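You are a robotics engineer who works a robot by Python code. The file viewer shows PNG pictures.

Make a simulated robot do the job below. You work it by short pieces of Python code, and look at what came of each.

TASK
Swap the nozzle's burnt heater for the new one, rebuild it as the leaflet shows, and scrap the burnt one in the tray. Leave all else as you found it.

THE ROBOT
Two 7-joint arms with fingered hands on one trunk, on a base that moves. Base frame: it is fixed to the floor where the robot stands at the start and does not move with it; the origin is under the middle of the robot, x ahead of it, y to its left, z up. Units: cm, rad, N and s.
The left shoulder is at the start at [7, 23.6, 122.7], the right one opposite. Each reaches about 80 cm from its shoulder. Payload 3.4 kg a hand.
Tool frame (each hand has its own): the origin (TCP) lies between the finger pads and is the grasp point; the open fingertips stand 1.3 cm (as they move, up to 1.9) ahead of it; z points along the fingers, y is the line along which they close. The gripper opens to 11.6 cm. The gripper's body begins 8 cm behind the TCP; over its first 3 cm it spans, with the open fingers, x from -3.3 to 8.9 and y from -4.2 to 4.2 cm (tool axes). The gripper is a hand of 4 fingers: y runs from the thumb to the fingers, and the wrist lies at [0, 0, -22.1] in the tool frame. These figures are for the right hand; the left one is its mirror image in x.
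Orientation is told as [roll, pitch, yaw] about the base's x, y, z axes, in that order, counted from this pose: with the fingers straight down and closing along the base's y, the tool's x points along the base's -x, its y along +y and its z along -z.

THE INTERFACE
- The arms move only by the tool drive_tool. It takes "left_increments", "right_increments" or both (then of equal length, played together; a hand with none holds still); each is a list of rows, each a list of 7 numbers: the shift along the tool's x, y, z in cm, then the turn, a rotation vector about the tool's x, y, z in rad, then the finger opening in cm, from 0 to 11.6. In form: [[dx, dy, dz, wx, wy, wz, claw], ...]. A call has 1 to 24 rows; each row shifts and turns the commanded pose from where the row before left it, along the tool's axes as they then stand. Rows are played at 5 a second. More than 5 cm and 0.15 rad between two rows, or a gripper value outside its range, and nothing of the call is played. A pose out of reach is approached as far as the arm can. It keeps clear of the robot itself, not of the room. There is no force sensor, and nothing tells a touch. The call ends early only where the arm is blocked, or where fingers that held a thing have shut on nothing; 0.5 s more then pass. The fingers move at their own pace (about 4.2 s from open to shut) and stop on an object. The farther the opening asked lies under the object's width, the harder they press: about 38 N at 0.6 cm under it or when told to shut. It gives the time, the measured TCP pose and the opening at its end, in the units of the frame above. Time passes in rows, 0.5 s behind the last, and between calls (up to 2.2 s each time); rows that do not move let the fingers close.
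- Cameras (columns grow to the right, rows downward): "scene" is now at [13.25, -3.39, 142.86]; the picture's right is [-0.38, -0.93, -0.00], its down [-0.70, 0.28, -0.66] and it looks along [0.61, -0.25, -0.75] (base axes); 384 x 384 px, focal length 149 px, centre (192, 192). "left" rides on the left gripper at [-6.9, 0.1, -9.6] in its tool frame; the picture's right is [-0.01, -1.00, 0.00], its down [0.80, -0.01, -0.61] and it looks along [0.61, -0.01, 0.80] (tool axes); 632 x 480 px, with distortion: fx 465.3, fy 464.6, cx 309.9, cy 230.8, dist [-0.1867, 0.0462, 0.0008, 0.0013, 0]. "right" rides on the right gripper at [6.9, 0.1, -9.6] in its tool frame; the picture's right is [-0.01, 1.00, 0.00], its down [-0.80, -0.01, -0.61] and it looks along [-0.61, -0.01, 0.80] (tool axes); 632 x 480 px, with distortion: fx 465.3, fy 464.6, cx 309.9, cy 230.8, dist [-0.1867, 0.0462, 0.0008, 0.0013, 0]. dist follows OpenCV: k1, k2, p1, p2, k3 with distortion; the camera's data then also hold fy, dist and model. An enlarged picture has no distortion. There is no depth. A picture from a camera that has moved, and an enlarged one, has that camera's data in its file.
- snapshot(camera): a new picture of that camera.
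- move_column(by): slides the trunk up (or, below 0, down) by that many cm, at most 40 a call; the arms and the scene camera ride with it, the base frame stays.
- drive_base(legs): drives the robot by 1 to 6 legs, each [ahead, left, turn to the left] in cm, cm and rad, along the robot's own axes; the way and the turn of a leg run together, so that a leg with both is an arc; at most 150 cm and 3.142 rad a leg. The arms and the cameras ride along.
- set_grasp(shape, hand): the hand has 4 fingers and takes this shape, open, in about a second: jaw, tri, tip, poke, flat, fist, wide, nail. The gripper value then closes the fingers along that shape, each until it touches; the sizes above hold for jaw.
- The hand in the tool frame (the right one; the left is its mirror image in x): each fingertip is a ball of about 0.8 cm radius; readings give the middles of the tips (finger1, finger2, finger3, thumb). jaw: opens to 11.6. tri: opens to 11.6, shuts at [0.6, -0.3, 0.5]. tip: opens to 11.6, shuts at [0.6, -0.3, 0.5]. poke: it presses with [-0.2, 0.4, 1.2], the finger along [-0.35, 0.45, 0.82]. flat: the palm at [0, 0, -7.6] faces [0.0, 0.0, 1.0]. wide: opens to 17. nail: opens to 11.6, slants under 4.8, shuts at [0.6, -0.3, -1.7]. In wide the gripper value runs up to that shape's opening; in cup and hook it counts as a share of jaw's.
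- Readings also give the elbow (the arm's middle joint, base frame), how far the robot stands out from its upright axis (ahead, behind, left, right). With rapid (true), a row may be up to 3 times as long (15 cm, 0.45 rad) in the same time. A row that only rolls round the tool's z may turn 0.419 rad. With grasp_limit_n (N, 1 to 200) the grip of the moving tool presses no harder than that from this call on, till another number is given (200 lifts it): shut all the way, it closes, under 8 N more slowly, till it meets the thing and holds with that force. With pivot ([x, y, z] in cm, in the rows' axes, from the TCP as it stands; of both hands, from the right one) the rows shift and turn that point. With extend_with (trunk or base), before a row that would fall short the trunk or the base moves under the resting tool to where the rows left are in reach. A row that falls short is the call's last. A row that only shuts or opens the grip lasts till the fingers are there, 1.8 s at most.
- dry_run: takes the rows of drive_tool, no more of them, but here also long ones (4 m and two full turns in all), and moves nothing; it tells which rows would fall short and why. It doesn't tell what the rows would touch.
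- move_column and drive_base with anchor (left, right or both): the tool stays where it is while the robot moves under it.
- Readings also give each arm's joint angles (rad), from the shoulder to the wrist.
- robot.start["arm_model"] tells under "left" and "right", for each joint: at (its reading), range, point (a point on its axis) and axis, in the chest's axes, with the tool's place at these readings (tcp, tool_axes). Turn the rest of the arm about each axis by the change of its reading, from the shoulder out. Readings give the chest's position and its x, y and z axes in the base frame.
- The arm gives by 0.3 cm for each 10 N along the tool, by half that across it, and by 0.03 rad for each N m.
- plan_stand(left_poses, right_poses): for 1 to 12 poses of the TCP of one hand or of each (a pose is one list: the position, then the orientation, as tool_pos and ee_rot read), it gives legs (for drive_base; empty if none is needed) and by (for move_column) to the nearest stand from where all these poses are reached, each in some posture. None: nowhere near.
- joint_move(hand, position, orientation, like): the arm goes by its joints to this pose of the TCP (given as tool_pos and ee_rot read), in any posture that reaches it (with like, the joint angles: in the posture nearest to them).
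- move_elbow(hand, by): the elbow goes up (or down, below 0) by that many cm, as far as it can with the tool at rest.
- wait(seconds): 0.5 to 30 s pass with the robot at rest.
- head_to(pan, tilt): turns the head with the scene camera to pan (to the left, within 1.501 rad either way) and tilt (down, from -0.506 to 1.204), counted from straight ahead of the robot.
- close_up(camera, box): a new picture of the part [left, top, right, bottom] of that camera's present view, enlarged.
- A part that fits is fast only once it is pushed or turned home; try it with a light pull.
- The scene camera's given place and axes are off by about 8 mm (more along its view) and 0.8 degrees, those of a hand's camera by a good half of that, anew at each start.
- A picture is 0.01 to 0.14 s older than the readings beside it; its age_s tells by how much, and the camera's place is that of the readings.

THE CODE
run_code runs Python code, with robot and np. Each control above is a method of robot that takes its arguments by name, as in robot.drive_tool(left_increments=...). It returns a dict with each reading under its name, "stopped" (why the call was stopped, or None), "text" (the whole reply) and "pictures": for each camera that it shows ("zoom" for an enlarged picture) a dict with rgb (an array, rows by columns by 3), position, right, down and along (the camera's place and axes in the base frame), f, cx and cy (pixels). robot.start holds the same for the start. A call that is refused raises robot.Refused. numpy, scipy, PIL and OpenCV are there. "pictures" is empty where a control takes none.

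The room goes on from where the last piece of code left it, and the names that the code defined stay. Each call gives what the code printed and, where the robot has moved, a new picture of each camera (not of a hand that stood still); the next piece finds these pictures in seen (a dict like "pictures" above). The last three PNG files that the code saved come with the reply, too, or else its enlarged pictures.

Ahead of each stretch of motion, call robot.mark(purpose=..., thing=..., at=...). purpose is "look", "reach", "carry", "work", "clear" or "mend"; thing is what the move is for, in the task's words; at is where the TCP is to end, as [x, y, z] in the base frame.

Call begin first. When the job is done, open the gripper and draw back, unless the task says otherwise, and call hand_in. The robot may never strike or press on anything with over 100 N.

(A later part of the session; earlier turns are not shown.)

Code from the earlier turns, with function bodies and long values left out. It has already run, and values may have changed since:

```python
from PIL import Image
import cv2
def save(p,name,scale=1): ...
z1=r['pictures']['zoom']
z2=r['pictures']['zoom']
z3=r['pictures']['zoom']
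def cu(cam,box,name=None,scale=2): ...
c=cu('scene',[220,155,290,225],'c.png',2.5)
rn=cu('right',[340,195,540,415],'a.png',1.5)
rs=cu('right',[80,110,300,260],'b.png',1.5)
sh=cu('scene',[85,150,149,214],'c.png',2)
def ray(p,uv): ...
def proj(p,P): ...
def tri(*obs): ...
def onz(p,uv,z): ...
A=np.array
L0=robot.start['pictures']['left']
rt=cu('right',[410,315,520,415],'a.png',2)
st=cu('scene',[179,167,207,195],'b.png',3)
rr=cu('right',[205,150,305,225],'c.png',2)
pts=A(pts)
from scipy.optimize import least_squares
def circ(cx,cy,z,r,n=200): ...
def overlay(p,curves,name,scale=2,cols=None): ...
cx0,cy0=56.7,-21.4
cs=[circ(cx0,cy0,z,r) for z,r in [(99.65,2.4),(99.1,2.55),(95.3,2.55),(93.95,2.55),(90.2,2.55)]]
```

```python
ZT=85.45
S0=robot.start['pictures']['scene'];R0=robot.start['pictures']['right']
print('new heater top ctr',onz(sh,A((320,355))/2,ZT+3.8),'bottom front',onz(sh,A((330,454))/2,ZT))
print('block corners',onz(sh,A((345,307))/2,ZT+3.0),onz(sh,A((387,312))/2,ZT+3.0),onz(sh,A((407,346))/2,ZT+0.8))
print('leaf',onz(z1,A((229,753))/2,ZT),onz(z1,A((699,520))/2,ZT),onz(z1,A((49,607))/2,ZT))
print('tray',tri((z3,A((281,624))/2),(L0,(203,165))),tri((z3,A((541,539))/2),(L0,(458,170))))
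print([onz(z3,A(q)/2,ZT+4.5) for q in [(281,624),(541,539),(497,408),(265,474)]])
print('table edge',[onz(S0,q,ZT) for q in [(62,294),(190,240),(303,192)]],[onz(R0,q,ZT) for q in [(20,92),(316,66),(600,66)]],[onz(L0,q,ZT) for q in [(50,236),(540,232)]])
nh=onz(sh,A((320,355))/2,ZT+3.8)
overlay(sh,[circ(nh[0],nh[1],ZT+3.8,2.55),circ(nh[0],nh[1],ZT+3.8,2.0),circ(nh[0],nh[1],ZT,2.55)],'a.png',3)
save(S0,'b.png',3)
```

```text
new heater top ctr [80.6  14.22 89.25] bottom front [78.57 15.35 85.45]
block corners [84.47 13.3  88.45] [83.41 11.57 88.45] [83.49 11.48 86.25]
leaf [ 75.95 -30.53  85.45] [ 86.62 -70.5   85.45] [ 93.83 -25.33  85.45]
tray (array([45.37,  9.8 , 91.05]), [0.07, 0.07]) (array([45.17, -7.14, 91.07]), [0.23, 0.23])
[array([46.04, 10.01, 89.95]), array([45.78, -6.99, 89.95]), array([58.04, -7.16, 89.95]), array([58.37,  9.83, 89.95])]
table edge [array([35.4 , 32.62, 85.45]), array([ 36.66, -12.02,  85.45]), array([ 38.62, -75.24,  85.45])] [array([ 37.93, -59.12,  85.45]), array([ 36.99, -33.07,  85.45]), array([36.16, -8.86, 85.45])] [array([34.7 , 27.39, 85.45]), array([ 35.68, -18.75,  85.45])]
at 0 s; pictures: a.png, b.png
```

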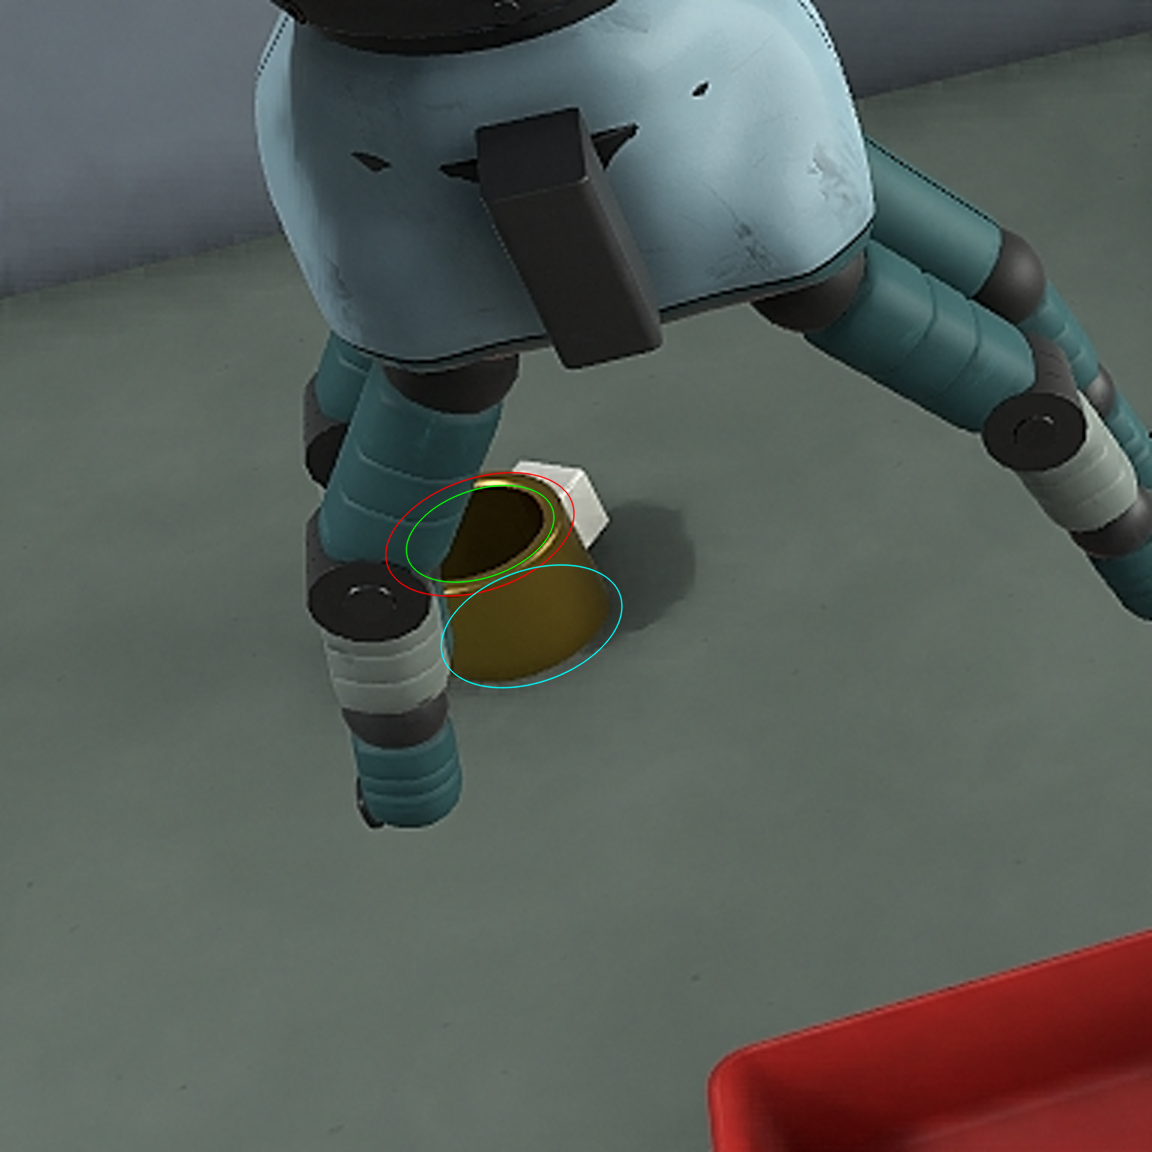

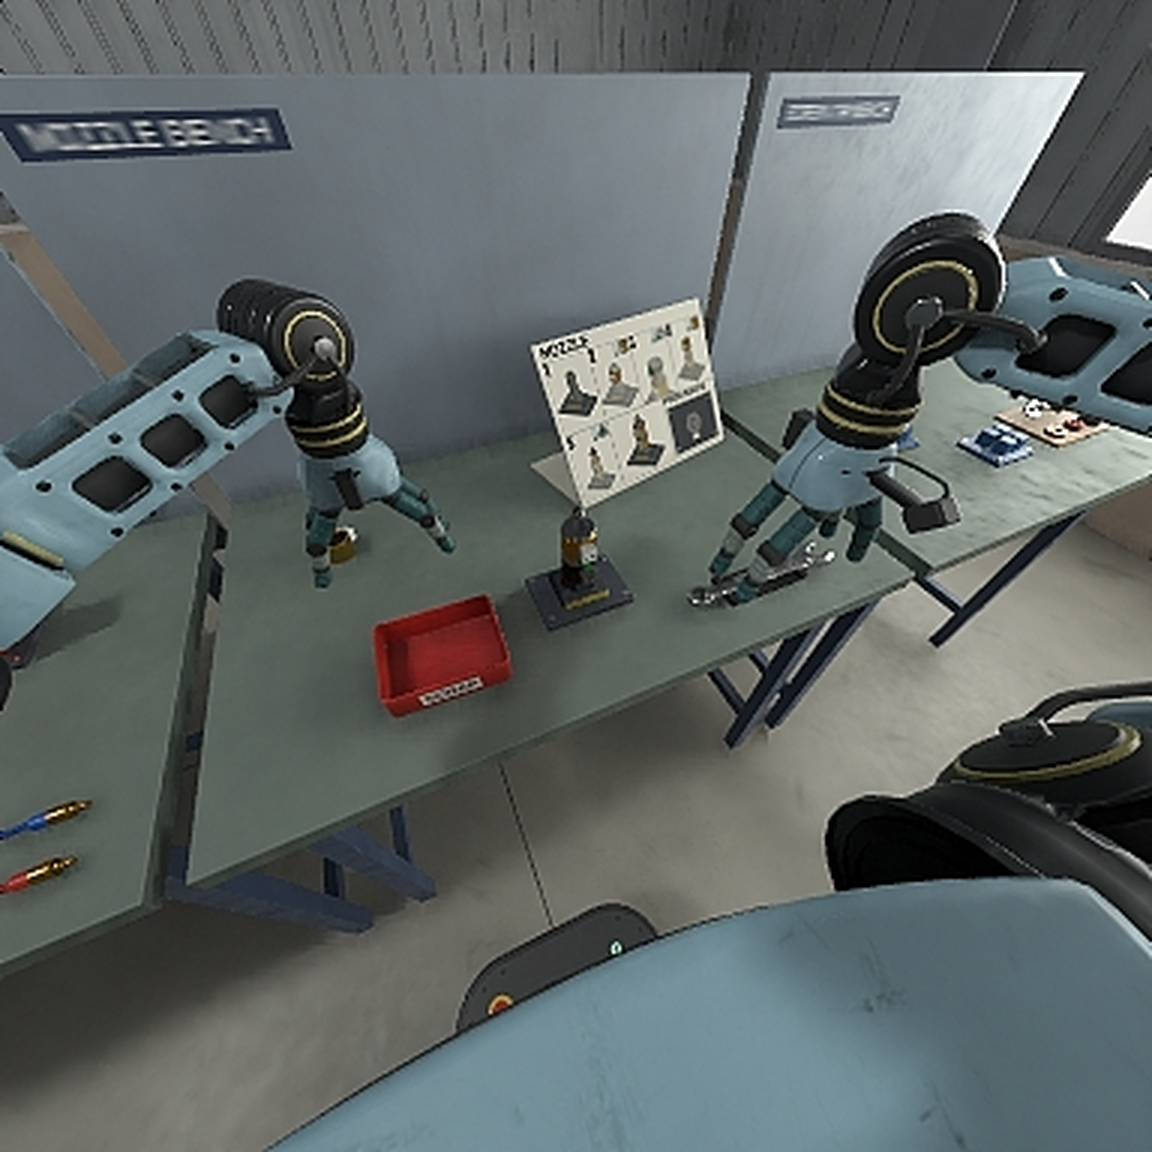

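```python
r=robot.plan_stand(left_poses=[[80.4,14.3,88,0,0,-0.5],[80.4,14.3,98,0,0,-0.5],[56.7,-21.4,93,0,0,0],[56.7,-21.4,106,0,0,0],[51.5,1.4,90,0,0,0]],
 right_poses=[[56.7,-21.4,95,0,0,0],[56.7,-21.4,110,0,0,0],[60,-40,88,0,0,0],[62,-50,88,0,0,0]])
print(r['text'] if isinstance(r,dict) else r)
for z in (20,30): print('base front',[onz(S0,A(q)/3,z) for q in [(460,1020),(490,955),(610,903),(655,935)]])
print('legs floor',[onz(S0,A(q)/3,0) for q in [(430,895),(365,930),(735,745),(775,725)]])
print('column',[onz(L0,q,z) for q,z in [((275,237),40),((370,235),40),((238,236),25),((403,234),25)]])
from scipy.spatial.transform import Rotation as Rot
AM=robot.start['arm_model']
def fk(h,q):
    m=AM[h];R=np.eye(3);t=np.zeros(3);pts=[]
    for a0,p,ax,qi in zip(m['at'],m['point'],m['axis'],q):
        pts.append(R@A(p)+t)
        Ri=Rot.from_rotvec(A(ax)/np.linalg.norm(ax)*(qi-a0)).as_matrix()
        t=t+R@(A(p)-Ri@A(p));R=R@Ri
    return R@A(m['tcp'])+t,R@A(m['tool_axes']).T,A(pts)
q=list(AM['left']['at']);
for e in (0.035,0.3,0.5,0.7,1.0):
    q[3]=e;p=fk('left',q)[2];print(e,np.linalg.norm(p[5]-p[1]))
lo=cu('scene',[40,215,300,384],'a.png',2.5)
```

```text
legs: [[30.0, -7.5, 0.0], [0.0, 0.0, -0.262]]
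by: 10.0
base front [array([14.85, 20.47, 20.  ]), array([22.09, 12.53, 20.  ]), array([ 20.64, -14.54,  20.  ]), array([ 11.96, -21.14,  20.  ])]
base front [array([14.72, 18.53, 30.  ]), array([21.37, 11.23, 30.  ]), array([ 20.04, -13.63,  30.  ]), array([ 12.06, -19.69,  30.  ])]
legs floor [array([41.1 , 26.58,  0.  ]), array([40.  , 42.97,  0.  ]), array([ 43.95, -70.69,   0.  ]), array([ 44.51, -86.81,   0.  ])]
column [array([-0.94,  9.77, 40.  ]), array([ -0.18, -10.52,  40.  ]), array([-12.53,  20.59,  25.  ]), array([-11.43, -21.53,  25.  ])]
0.035 57.79616931468658
0.3 57.915662590303675
0.5 57.334821786794684
0.7 56.182718001174834
1.0 53.41039874743163
at 0 s; pictures: scene, a.png
```

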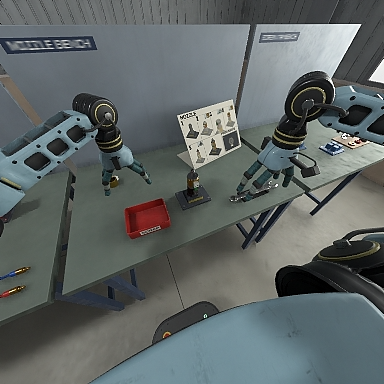

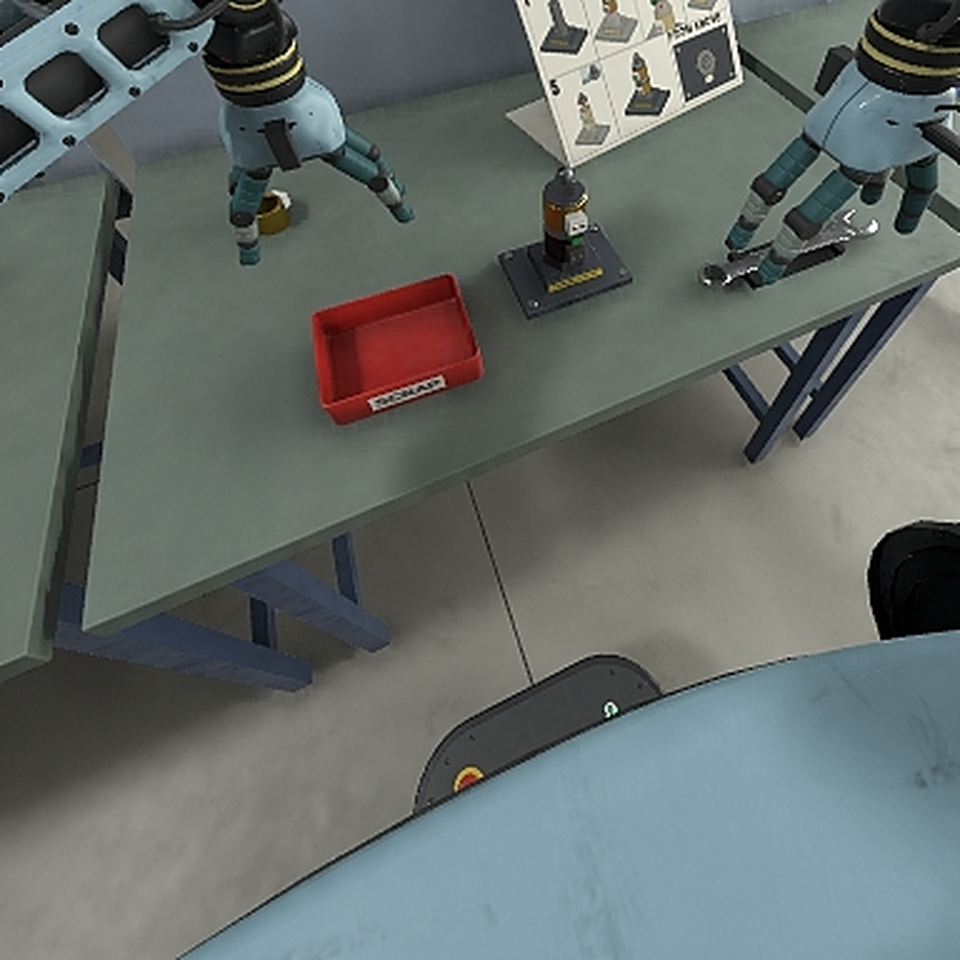

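```python
R00=np.diag([-1.,1,-1])
def Rof(rpy): return Rot.from_euler('xyz',rpy).as_matrix()@R00
def rpyof(R): return Rot.from_matrix(R@R00).as_euler('xyz')
last=robot.start
def show(r,hs=('left','right')):
    print('t',r['time'],'stopped:',r['stopped'])
    for h in hs:
        print(h,r[h+'_tool_pos'],r[h+'_ee_rot'],'w',r[h+'_grip_width'],r[h+'_shape'],'tips',A(r[h+'_fingertips']).tolist(),'q',A(r[h+'_joint angles']).tolist(),'elbow',r[h+'_elbow'])
    print('base',r['robot x, y, heading'],'chest',r['chest position'])
robot.mark(purpose='reach',thing='nozzle tip',at=[43.1,-45.4,112.7])
last=robot.drive_base(legs=[[18.2,-3.7,-0.2]],anchor='left')
show(last)
```

```text
t 4.4 stopped: None
left [53.65, 3.11, 108.48] [0.0, -0.002, 0.006] w 11.59 jaw tips [[-1.96, 6.57, 0.48], [1.87, 6.64, 0.48], [1.91, -6.6, 0.45], [-1.86, -6.59, 0.56]] q [1.501, 0.92, -1.203, 2.309, -1.391, 1.829, 0.035] elbow [51.55, 32.5, 122.36]
right [42.9, -44.63, 112.82] [0.0, 0.003, -0.194] w 11.62 jaw tips [[1.92, 6.56, 0.57], [-1.92, 6.64, 0.44], [-1.89, -6.63, 0.5], [1.9, -6.58, 0.53]] q [0.387, 1.803, -0.016, 2.269, -1.157, 1.712, 2.251] elbow [15.22, -56.35, 129.66]
base [17.82, -5.11, -0.191] chest [18.0, -5.54, 122.74]
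at 4 s; pictures: scene, right
```

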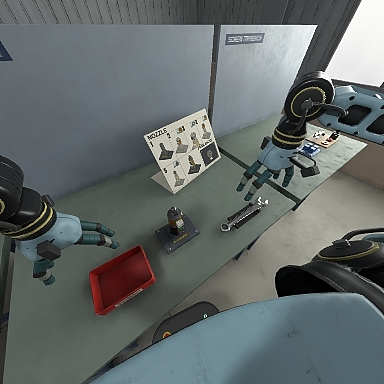

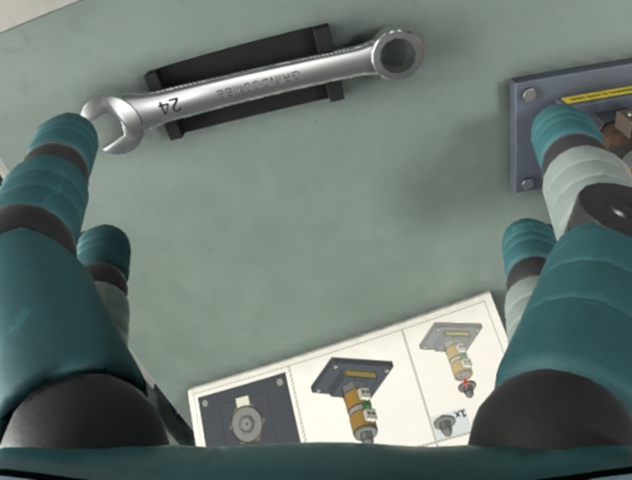

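```python
S1=seen['scene'];R1=seen['right'];st1=last
l5=cu('right',[400,310,520,445]); Image.fromarray(l5['rgb'][::-1,::-1]).resize((1264,958),Image.LANCZOS).save('a.png')
n1=cu('scene',[145,195,209,259],'b.png',3)
r1b=cu('right',[360,10,632,215],'c.png',2)
```

```text
at 4 s; pictures: a.png, b.png, c.png
```

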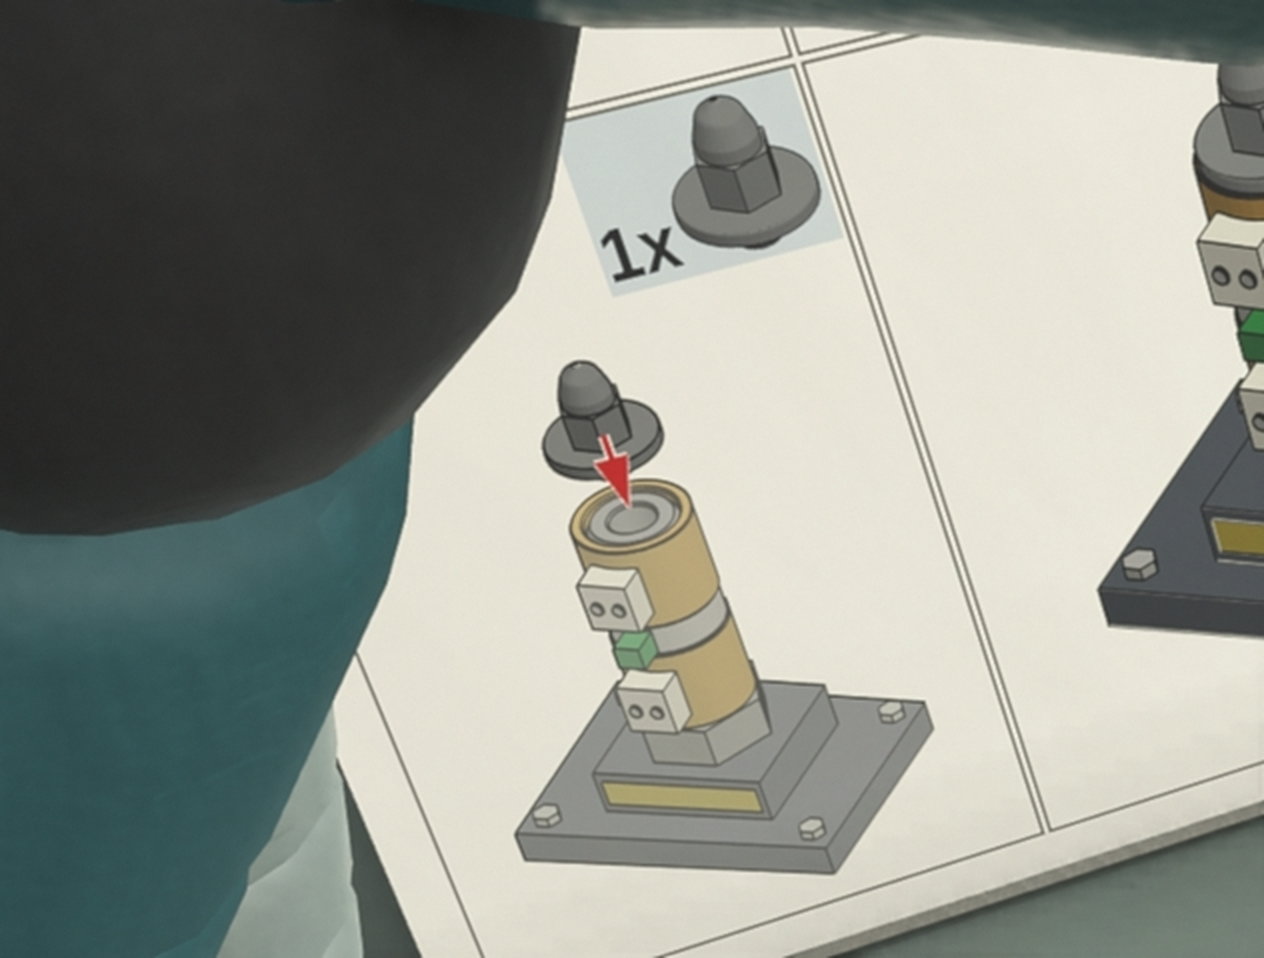

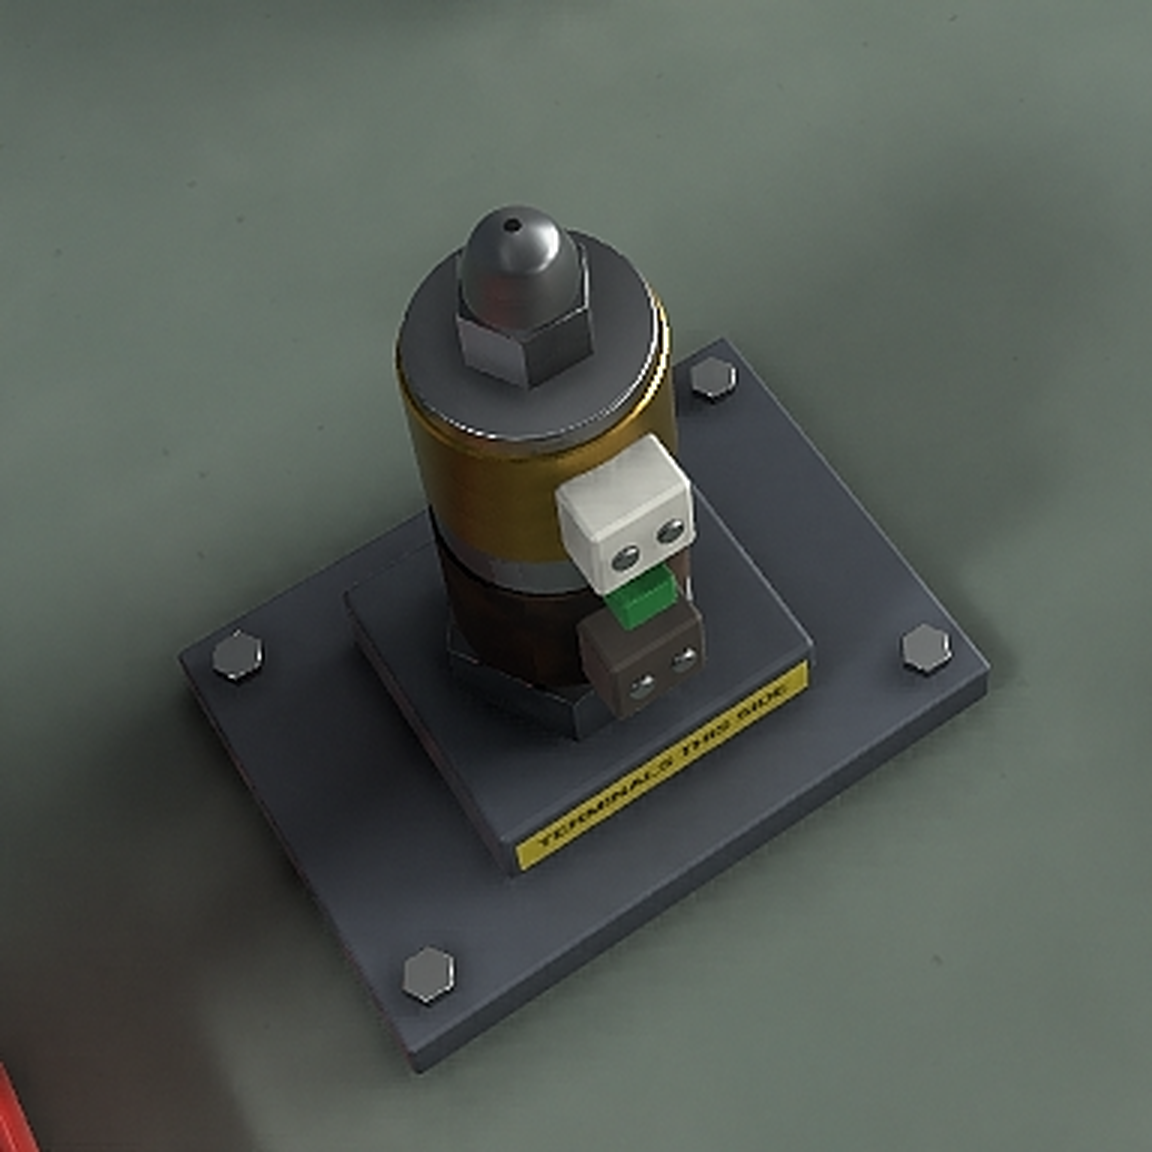

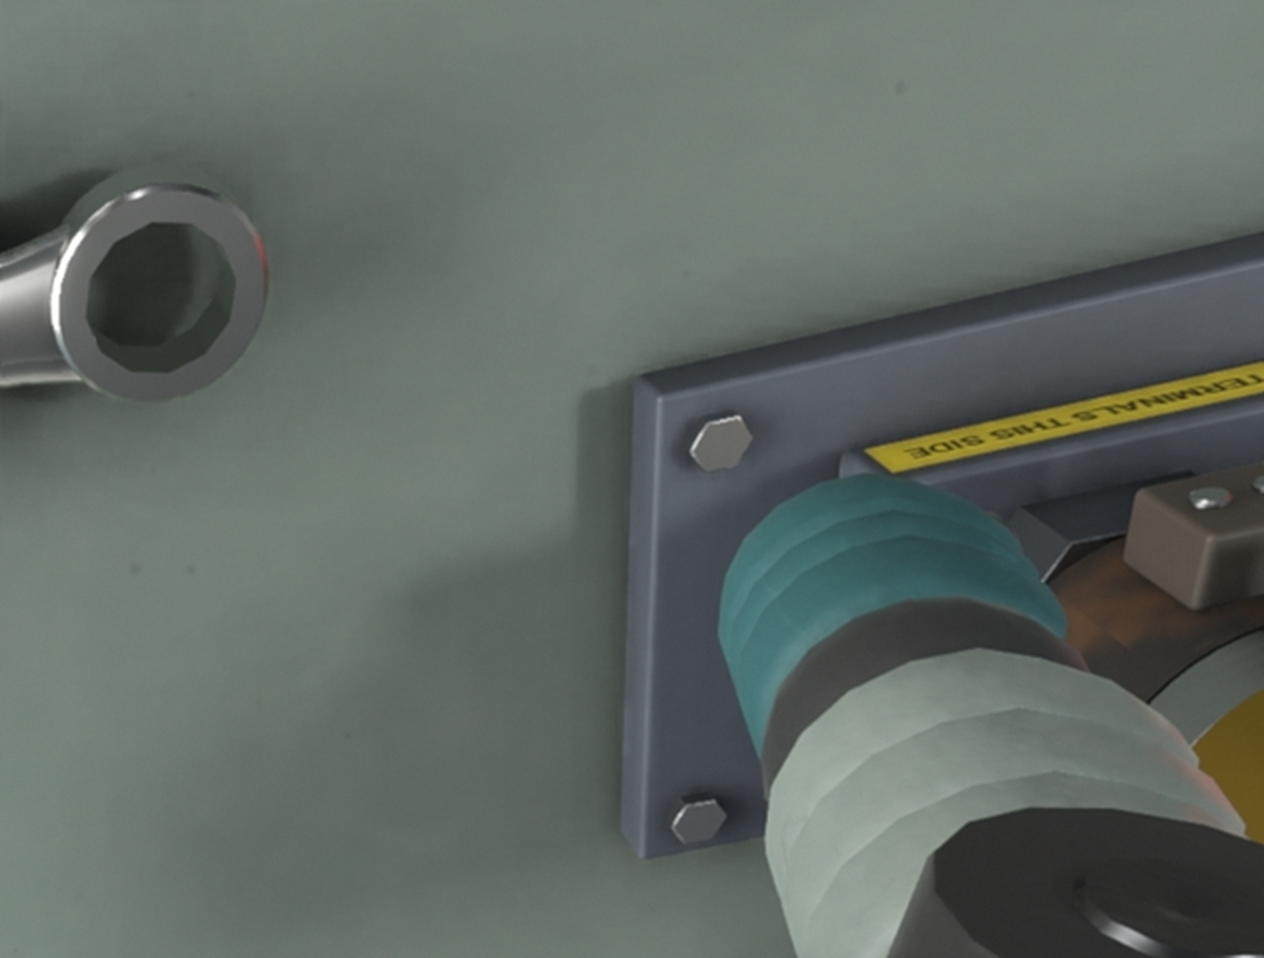

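```python
from scipy.interpolate import CubicSpline
CMD={}
def sync(h,r=None):
    r=r or last
    CMD[h]=[A(r[h+'_tool_pos'],float),Rof(r[h+'_ee_rot']),CMD[h][2] if h in CMD else 11.6]
sync('left');sync('right')
def rows_from(h,poses):
    p,R,w=CMD[h];rows=[]
    for p2,R2,w2 in poses:
        d=R.T@(p2-p);rv=Rot.from_matrix(R.T@R2).as_rotvec()
        rows.append([float(x) for x in (*d,*rv,min(11.6,max(0,w2)))]);p,R,w=p2,R2,w2
    return rows
def plan(h,pts,rpy=None,w=None,v=3.5,blend=3.0,rot_span=(0,1),w_span=(0,1),dyaw=None,nmin=2,wmax=0.13):
    """blended polyline from the commanded pose through pts, eased at both ends"""
    p0,R0_,w0=CMD[h];P=[p0]+[A(p,float) for p in pts]
    dense=[P[0]]
    for i in range(1,len(P)-1):
        a,b,c_=P[i-1],P[i],P[i+1];la=np.linalg.norm(b-a);lb=np.linalg.norm(c_-b)
        da=min(blend,la*(1 if i==1 else .5));db=min(blend,lb*(1 if i==len(P)-2 else .5))
        s=b+(a-b)/la*da;e=b+(c_-b)/lb*db
        for t in np.linspace(0,1,15): dense.append((1-t)**2*s+2*t*(1-t)*b+t*t*e)
    dense.append(P[-1]);dense=A(dense)
    L=np.r_[0,np.cumsum(np.linalg.norm(np.diff(dense,axis=0),axis=1))]+np.arange(len(dense))*1e-9
    e0=rpyof(R0_);e1=e0.copy() if rpy is None else A(rpy,float)
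    if dyaw is not None: e1[2]=e0[2]+dyaw
    w1=w0 if w is None else w
    def ease(t,a=0.25):
        t=np.clip(t,0,1);k=1/(1-a)
        return k*t*t/(2*a) if t<a else (1-k*(1-t)**2/(2*a) if t>1-a else k*(t-a/2))
    for n in range(nmin,200):
        out=[]
        for k in range(1,n+1):
            t=k/n;s=ease(t)*L[-1]
            p=A([np.interp(s,L,dense[:,j]) for j in range(3)])
            fr=ease((t-rot_span[0])/(rot_span[1]-rot_span[0]),0.15);fw=np.clip((t-w_span[0])/(w_span[1]-w_span[0]),0,1)
            out.append((p,Rof(e0+(e1-e0)*fr),w0+(w1-w0)*fw))
        rr_=A(rows_from(h,out))
        if np.linalg.norm(rr_[:,:3],axis=1).max()<=v and np.linalg.norm(rr_[:,3:6],axis=1).max()<=wmax: return out
LOG=[]
def play(left=None,right=None,**kw):
    global last
    pl={h:list(x) for h,x in (('left',left),('right',right)) if x}
    n=max(len(x) for x in pl.values())
    for h in pl: pl[h]+= [pl[h][-1]]*(n-len(pl[h]))
    for i in range(0,n,24):
        args={h+'_increments':rows_from(h,pl[h][i:i+24]) for h in pl}
        last=robot.drive_tool(**args,**kw)
        for h in pl: CMD[h]=list(pl[h][i:i+24][-1])
        LOG.append(last)
        if last['stopped']: print('STOPPED',last['text']);break
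    print('rows',n);show(last,tuple(pl))
    for h in pl: print(h,'cmd',CMD[h][0].round(2),rpyof(CMD[h][1]).round(3),'meas-cmd',(A(last[h+'_tool_pos'])-CMD[h][0]).round(2))
    return last
def hold(h,w,n=1): return [(CMD[h][0],CMD[h][1],w)]*n
def dry(h,poses): print(robot.dry_run(**{h+'_increments':rows_from(h,poses[:24])})['text'])
robot.mark(purpose='reach',thing='nozzle tip',at=[57.0,-21.0,101.6])
last=robot.set_grasp(shape='tri',hand='right');show(last,('right',))
pl=plan('right',[[55.5,-23.5,112],[57.0,-21.0,107.5]],rpy=[0,0,0.55],w=5.0,v=3.5,blend=6,w_span=(0,0.7))
dry('right',pl)
play(right=pl);
```

```text
t 5.3 stopped: None
right [42.89, -44.67, 112.8] [0.0, 0.003, -0.194] w 11.62 tri tips [[1.92, 6.56, 0.57], [-1.92, 6.64, 0.44], [-1.89, -6.63, 0.5], [1.9, -6.58, 0.53]] q [0.386, 1.803, -0.016, 2.267, -1.157, 1.712, 2.25] elbow [15.22, -56.35, 129.66]
base [17.81, -5.11, -0.191] chest [17.98, -5.57, 122.74]
right hand would fall short: row 12 (row 12: joint 1, 2 at its end (1 is at the shoulder); short by 0.7 cm and 0.017 rad; another posture of the arm reaches the last pose; with extend_with the robot looks for a place from which the rows are in reach)
right fingertips at the last pose, as now bent (base frame): [[52.0, -16.3, 107.1], [55.2, -14.3, 107.1], [62.1, -25.6, 107.1], [58.9, -27.6, 107.1]]
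rows 12
t 8.5 stopped: None
right [56.81, -21.42, 108.03] [0.0, -0.006, 0.527] w 4.86 tri tips [[1.87, 3.2, 0.54], [-1.85, 3.21, 0.52], [-1.87, -3.25, 0.41], [1.86, -3.27, 0.6]] q [-1.152, 2.559, 1.358, 1.908, -1.241, 1.477, 2.121] elbow [39.38, -46.87, 131.92]
base [17.81, -5.11, -0.191] chest [18.1, -5.46, 122.59]
right cmd [ 57.  -21.  107.5] [0.   0.   0.55] meas-cmd [-0.19 -0.42  0.53]
at 9 s; pictures: scene, right
```

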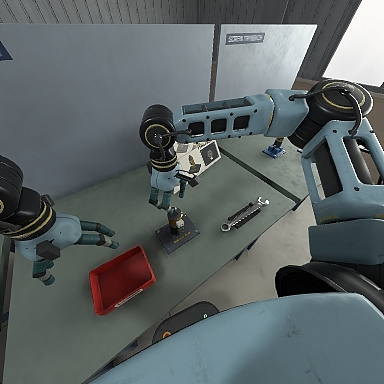

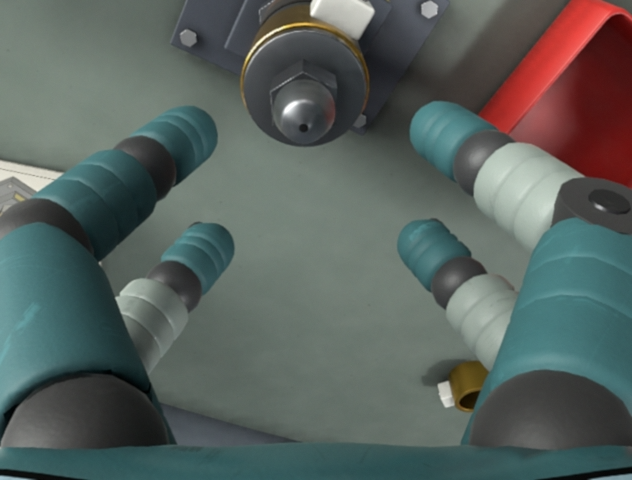

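```python
S2=seen['scene'];R2=seen['right'];st2=last
r2a=cu('right',[160,0,460,200],'a.png',2)
r2b=cu('right',[410,340,520,425],'b.png',2)
s2=cu('scene',[135,160,219,260],'c.png',3)
```

```text
at 9 s; pictures: a.png, b.png, c.png
```

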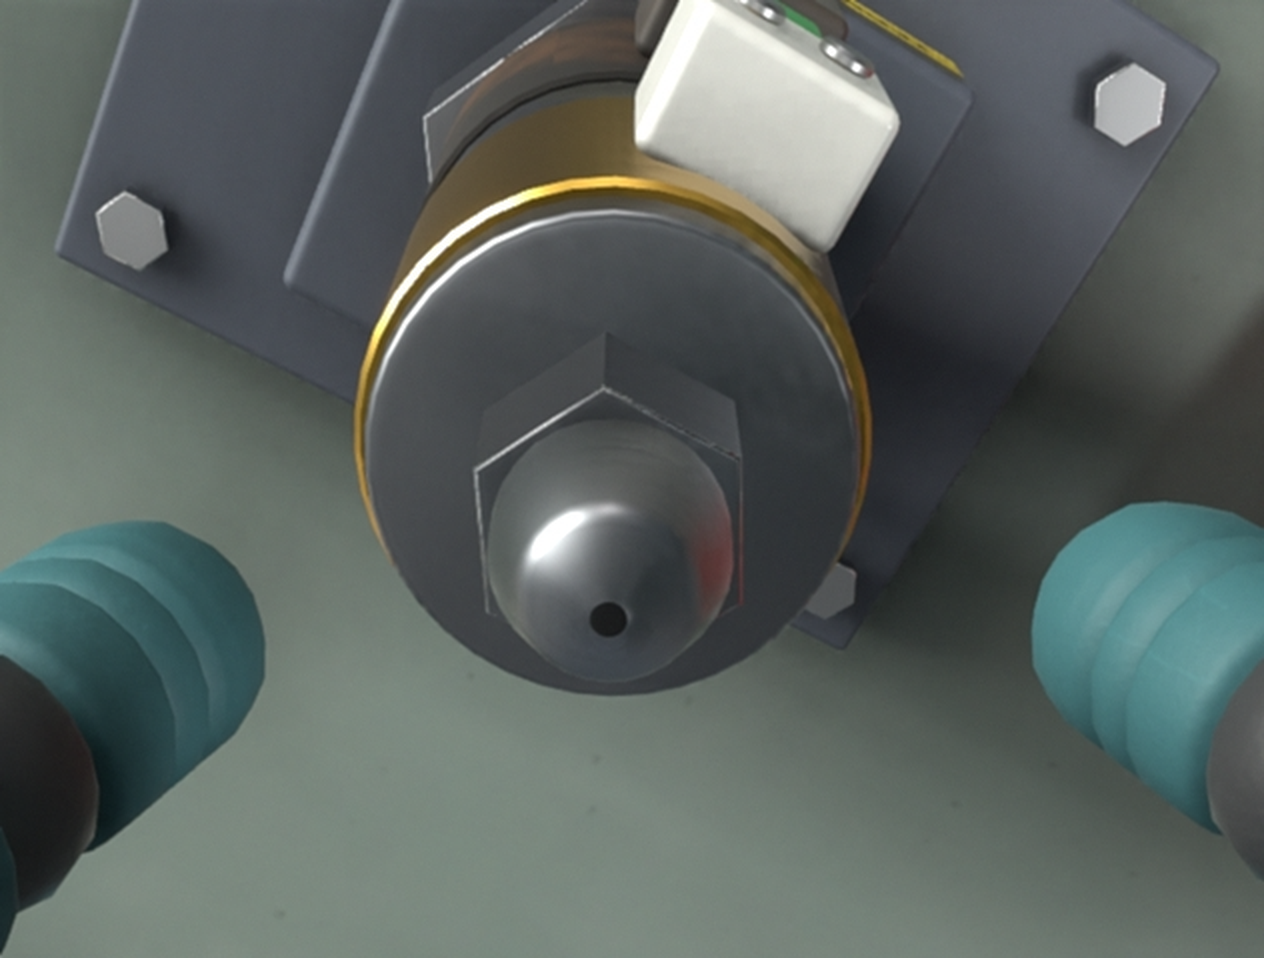

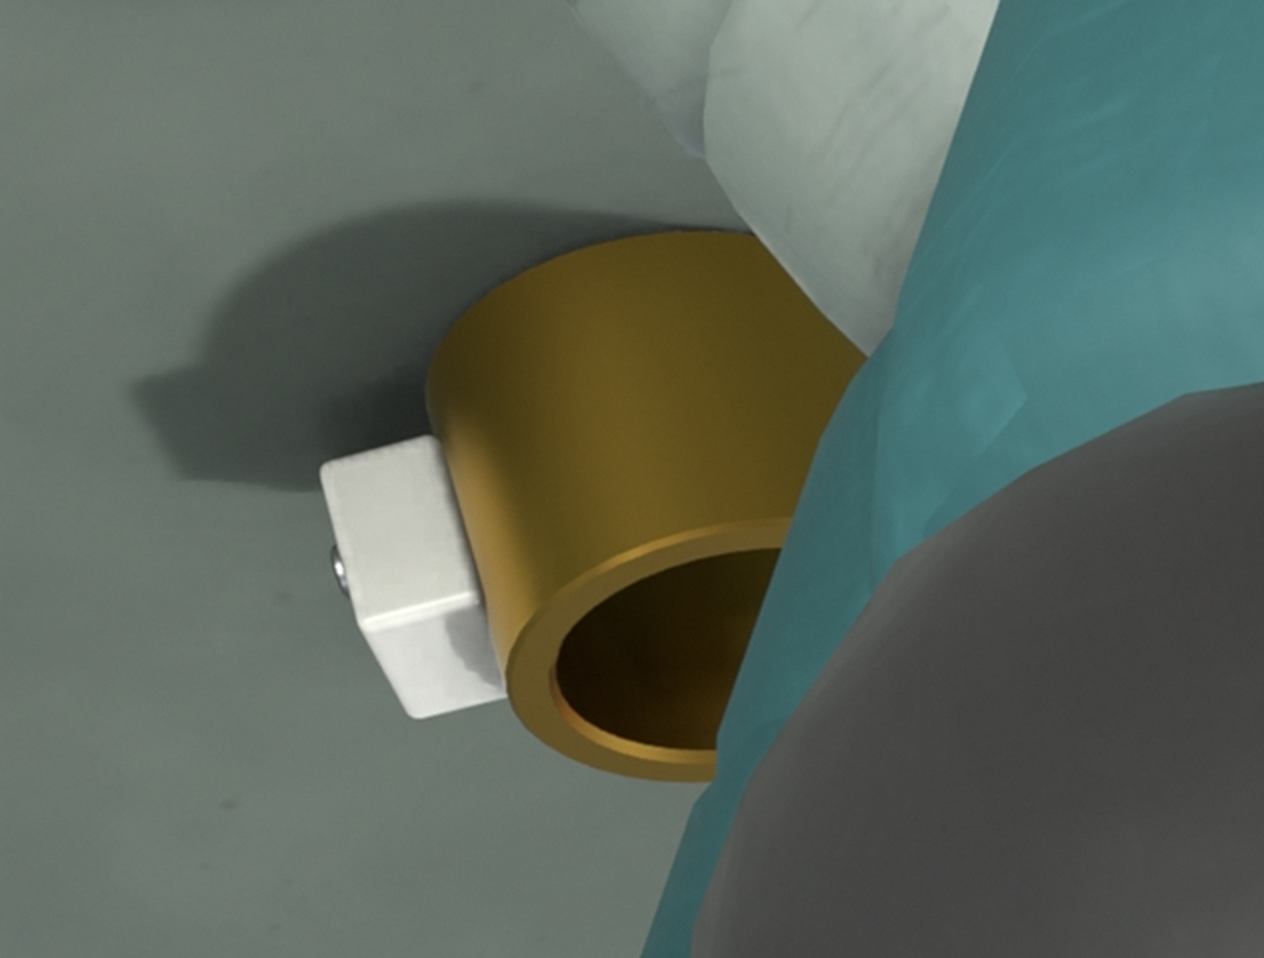

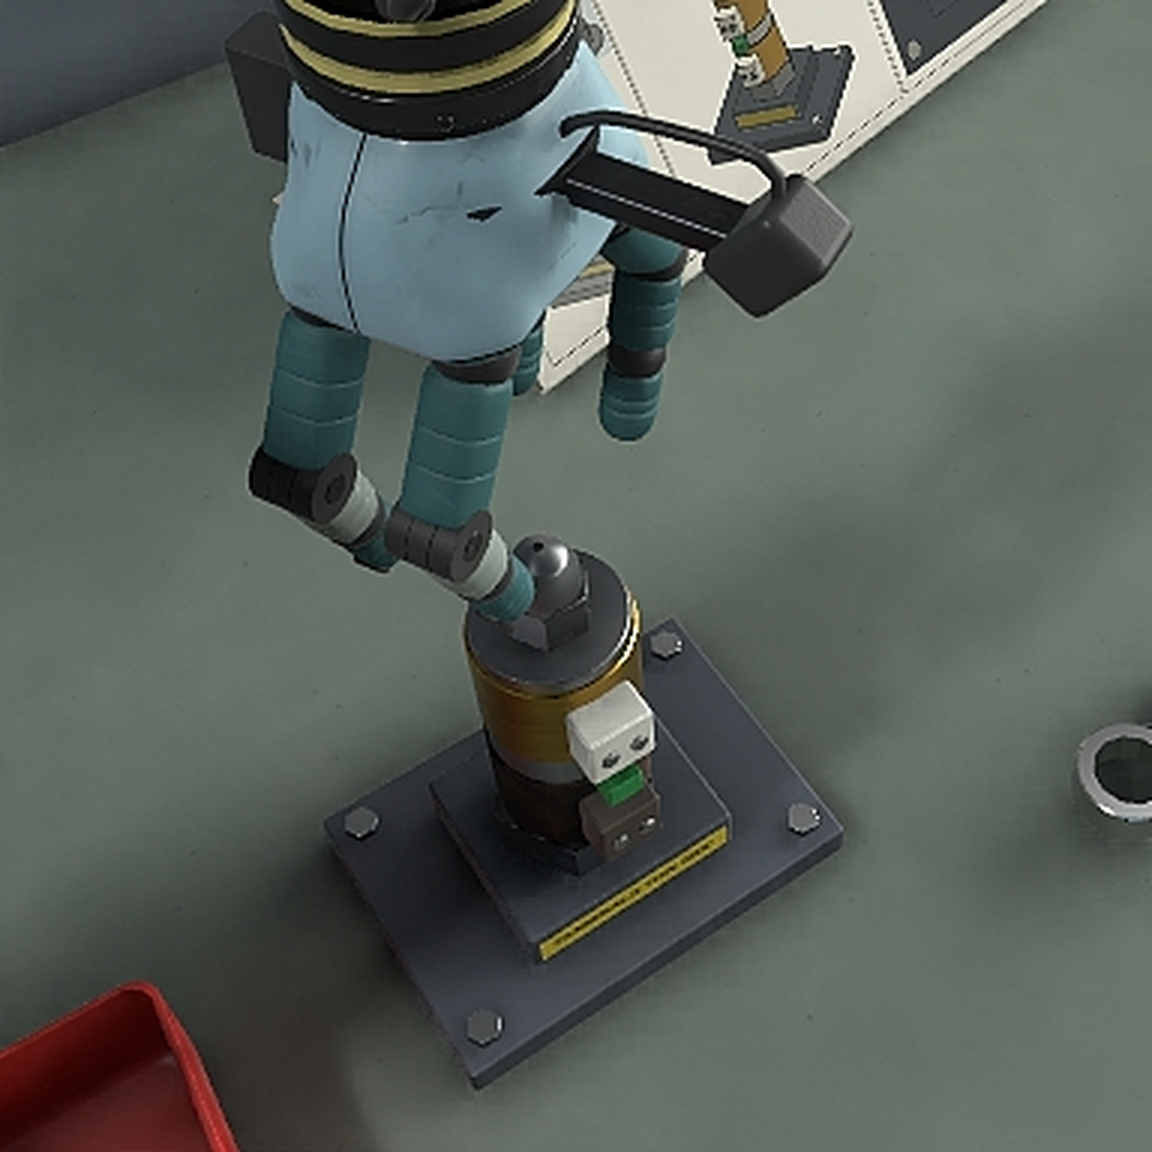

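```python
OBS=[] # (cam, view id, pic, name, uv)
def add(cam,vid,p,scale,d):
    for n,uv in d.items(): OBS.append((cam,vid,p,n,A(uv,float)/scale))
add('scene','s0',z2,3,dict(FL=(399,920),FR=(838,765),BL=(281,688),BR=(696,553),tip=(555,262),wL=(604,556),wR=(643,544),bL=(603,702),bR=(641,690),pFRb=(885,821)))
add('scene','s0',st,3,dict(tip=(570,105),hFL=(555,314),hFR=(680,287),hR=(690,203),hL=(446,274),BR=(891,768),hbFR=(678,408)))
add('scene','s0',c,2.5,dict(ring=(186,587)))
add('right','r0',rn,2,dict(FL=(858,141),FR=(310,159),BL=(788,410),BR=(299,424),tip=(751,887),wL=(727,498),wR=(674,500),bL=(659,315),bR=(611,318),pFRb=(263,85)))
add('right','r0',rt,2,dict(tip=(679,824),hFL=(725,568),hFR=(567,568),hR=(471,646),hL=(777,641),hbFR=(521,418)))
add('right','r0',rr,2,dict(ring=(623,534)))
add('scene','s1',n1,3,dict(FL=(428,974),FR=(926,647),BL=(238,654),BR=(713,377),tip=(512,225),wL=(625,557),wR=(671,531),bL=(642,686),bR=(685,659),hFL=(522,339),hFR=(586,305),hR=(583,247),hL=(457,312),hbFR=(592,352),pFRb=(986,692)))
add('right','r1',r1b,2,dict(FR=(721,444),BR=(698,821),ring=(161,298),bR=(1209,497),pFRb=(638,376)))
add('right','r2',r2a,2,dict(FL=(1130,104),BR=(131,230),tip=(608,619),hFR=(605,387),hFL=(740,459),hR=(475,469),hL=(741,603),hbFR=(607,333)))
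add('scene','s2',s2,3,dict(FL=(484,1026),FR=(803,817),BL=(361,821),BR=(666,643),tip=(538,547)))
CAL={'scene':np.zeros(6),'right':np.zeros(6),'left':np.zeros(6)}
def fix(p,x):
    if isinstance(x,str): x=CAL[x]
    M=np.stack([p['right'],p['down'],p['along']],1);q=dict(p)
    q['position']=A(p['position'])+M@x[:3];M2=M@Rot.from_rotvec(x[3:]).as_matrix()
    q['right'],q['down'],q['along']=M2.T;return q
def bundle(extra=None):
    names=sorted({o[3] for o in OBS});vids=sorted({o[1] for o in OBS});cams=['scene','right','left']
    X0=[]
    for n in names:
        ob=[(o[2],o[4]) for o in OBS if o[3]==n];X0.append(tri(*ob)[0])
    def un(x): return {c_:x[6*i:6*i+6] for i,c_ in enumerate(cams)},{v:x[18+6*i:24+6*i] for i,v in enumerate(vids)},dict(zip(names,x[18+6*len(vids):].reshape(-1,3)))
    def f(x):
        C,V,P=un(x);res=[]
        for cam,vid,p,n,uv in OBS:
            q=fix(p,C[cam]+V[vid]);d=np.linalg.norm(P[n]-q['position'])
            res+=list((proj(q,P[n])[0]-uv)/p['f']*d/0.025)
        for c_ in cams: res+=list(C[c_]/(A([.6,.6,.9,.01,.01,.01])*(1 if c_=='scene' else .55)))
        for v in vids: res+=list(V[v]/A([.04,.04,.04,.0015,.0015,.0015]))
        zb=[P[k][2] for k in('FL','FR','BL','BR')];res+=list((A(zb)-np.mean(zb))/0.01)
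        res+=list((np.mean([P[k] for k in('FL','FR','BL','BR')],0)-P['tip'])[:2]/0.08)
        if extra: res+=list(extra(C,V,P))
        return A(res)
    s=least_squares(f,np.r_[np.zeros(18+6*len(vids)),np.ravel(X0)],loss='soft_l1',f_scale=2)
    C,V,P=un(s.x);sd=un(np.sqrt(np.diag(np.linalg.inv(s.jac.T@s.jac))))
    print('cost',s.cost,len(s.fun))
    for c_ in cams: print(c_,C[c_].round(4),'sd',sd[0][c_].round(3))
    for n in names: print(n,P[n].round(2),sd[2][n].round(2))
    return C,V,P
C,V,P=bundle();CAL.update(C)
def balls(p,r,h,rad=0.8):
    out=[];Rm=Rof(r[h+'_ee_rot'])
    for t in r[h+'_fingertips']:
        cc=A(r[h+'_tool_pos'])+Rm@A(t);d=cc-p['position'];d/=np.linalg.norm(d);u=np.cross(d,[1,0,0]);u/=np.linalg.norm(u);v=np.cross(d,u)
        tt=np.linspace(0,2*np.pi,60)[:,None];out.append(cc+rad*(np.cos(tt)*u+np.sin(tt)*v))
    return out
overlay(R2,balls(R2,st2,'right'),'a.png');q=fix(R2,'right');overlay(q,balls(q,st2,'right'),'b.png')
```

```text
cost 21.42388388410699 196
scene [ 4.389e-01  6.446e-01 -3.359e-01  1.140e-02  3.000e-04  6.500e-03] sd [0.161 0.274 0.303 0.002 0.003 0.003]
right [-0.0543  0.0208 -0.1904  0.0059 -0.005   0.0048] sd [0.157 0.239 0.326 0.002 0.003 0.003]
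left [ 0. -0.  0. -0.  0.  0.] sd [0.33  0.33  0.495 0.006 0.006 0.006]
BL [ 60.71 -15.4   87.28] [0.18 0.16 0.41]
BR [ 61.03 -28.18  87.28] [0.19 0.17 0.41]
FL [ 51.92 -15.62  87.28] [0.16 0.15 0.41]
FR [ 52.25 -28.39  87.28] [0.17 0.16 0.41]
bL [ 52.5  -21.49  92.6 ] [0.16 0.15 0.4 ]
bR [ 52.52 -22.52  92.62] [0.16 0.15 0.4 ]
hFL [ 55.28 -21.24 101.84] [0.17 0.16 0.39]
hFR [ 55.31 -22.59 101.79] [0.17 0.16 0.39]
hL [ 56.46 -20.52 101.76] [0.17 0.16 0.39]
hR [ 56.51 -23.22 101.74] [0.17 0.16 0.39]
hbFR [ 55.32 -22.58 100.2 ] [0.17 0.16 0.39]
pFRb [ 51.24 -29.42  85.6 ] [0.17 0.16 0.41]
ring [ 46.93 -38.91  88.09] [0.17 0.17 0.41]
tip [ 56.48 -21.87 103.49] [0.17 0.16 0.39]
wL [ 52.53 -21.48  97.78] [0.16 0.15 0.4 ]
wR [ 52.53 -22.48  97.79] [0.16 0.15 0.4 ]
at 9 s; pictures: a.png, b.png
```

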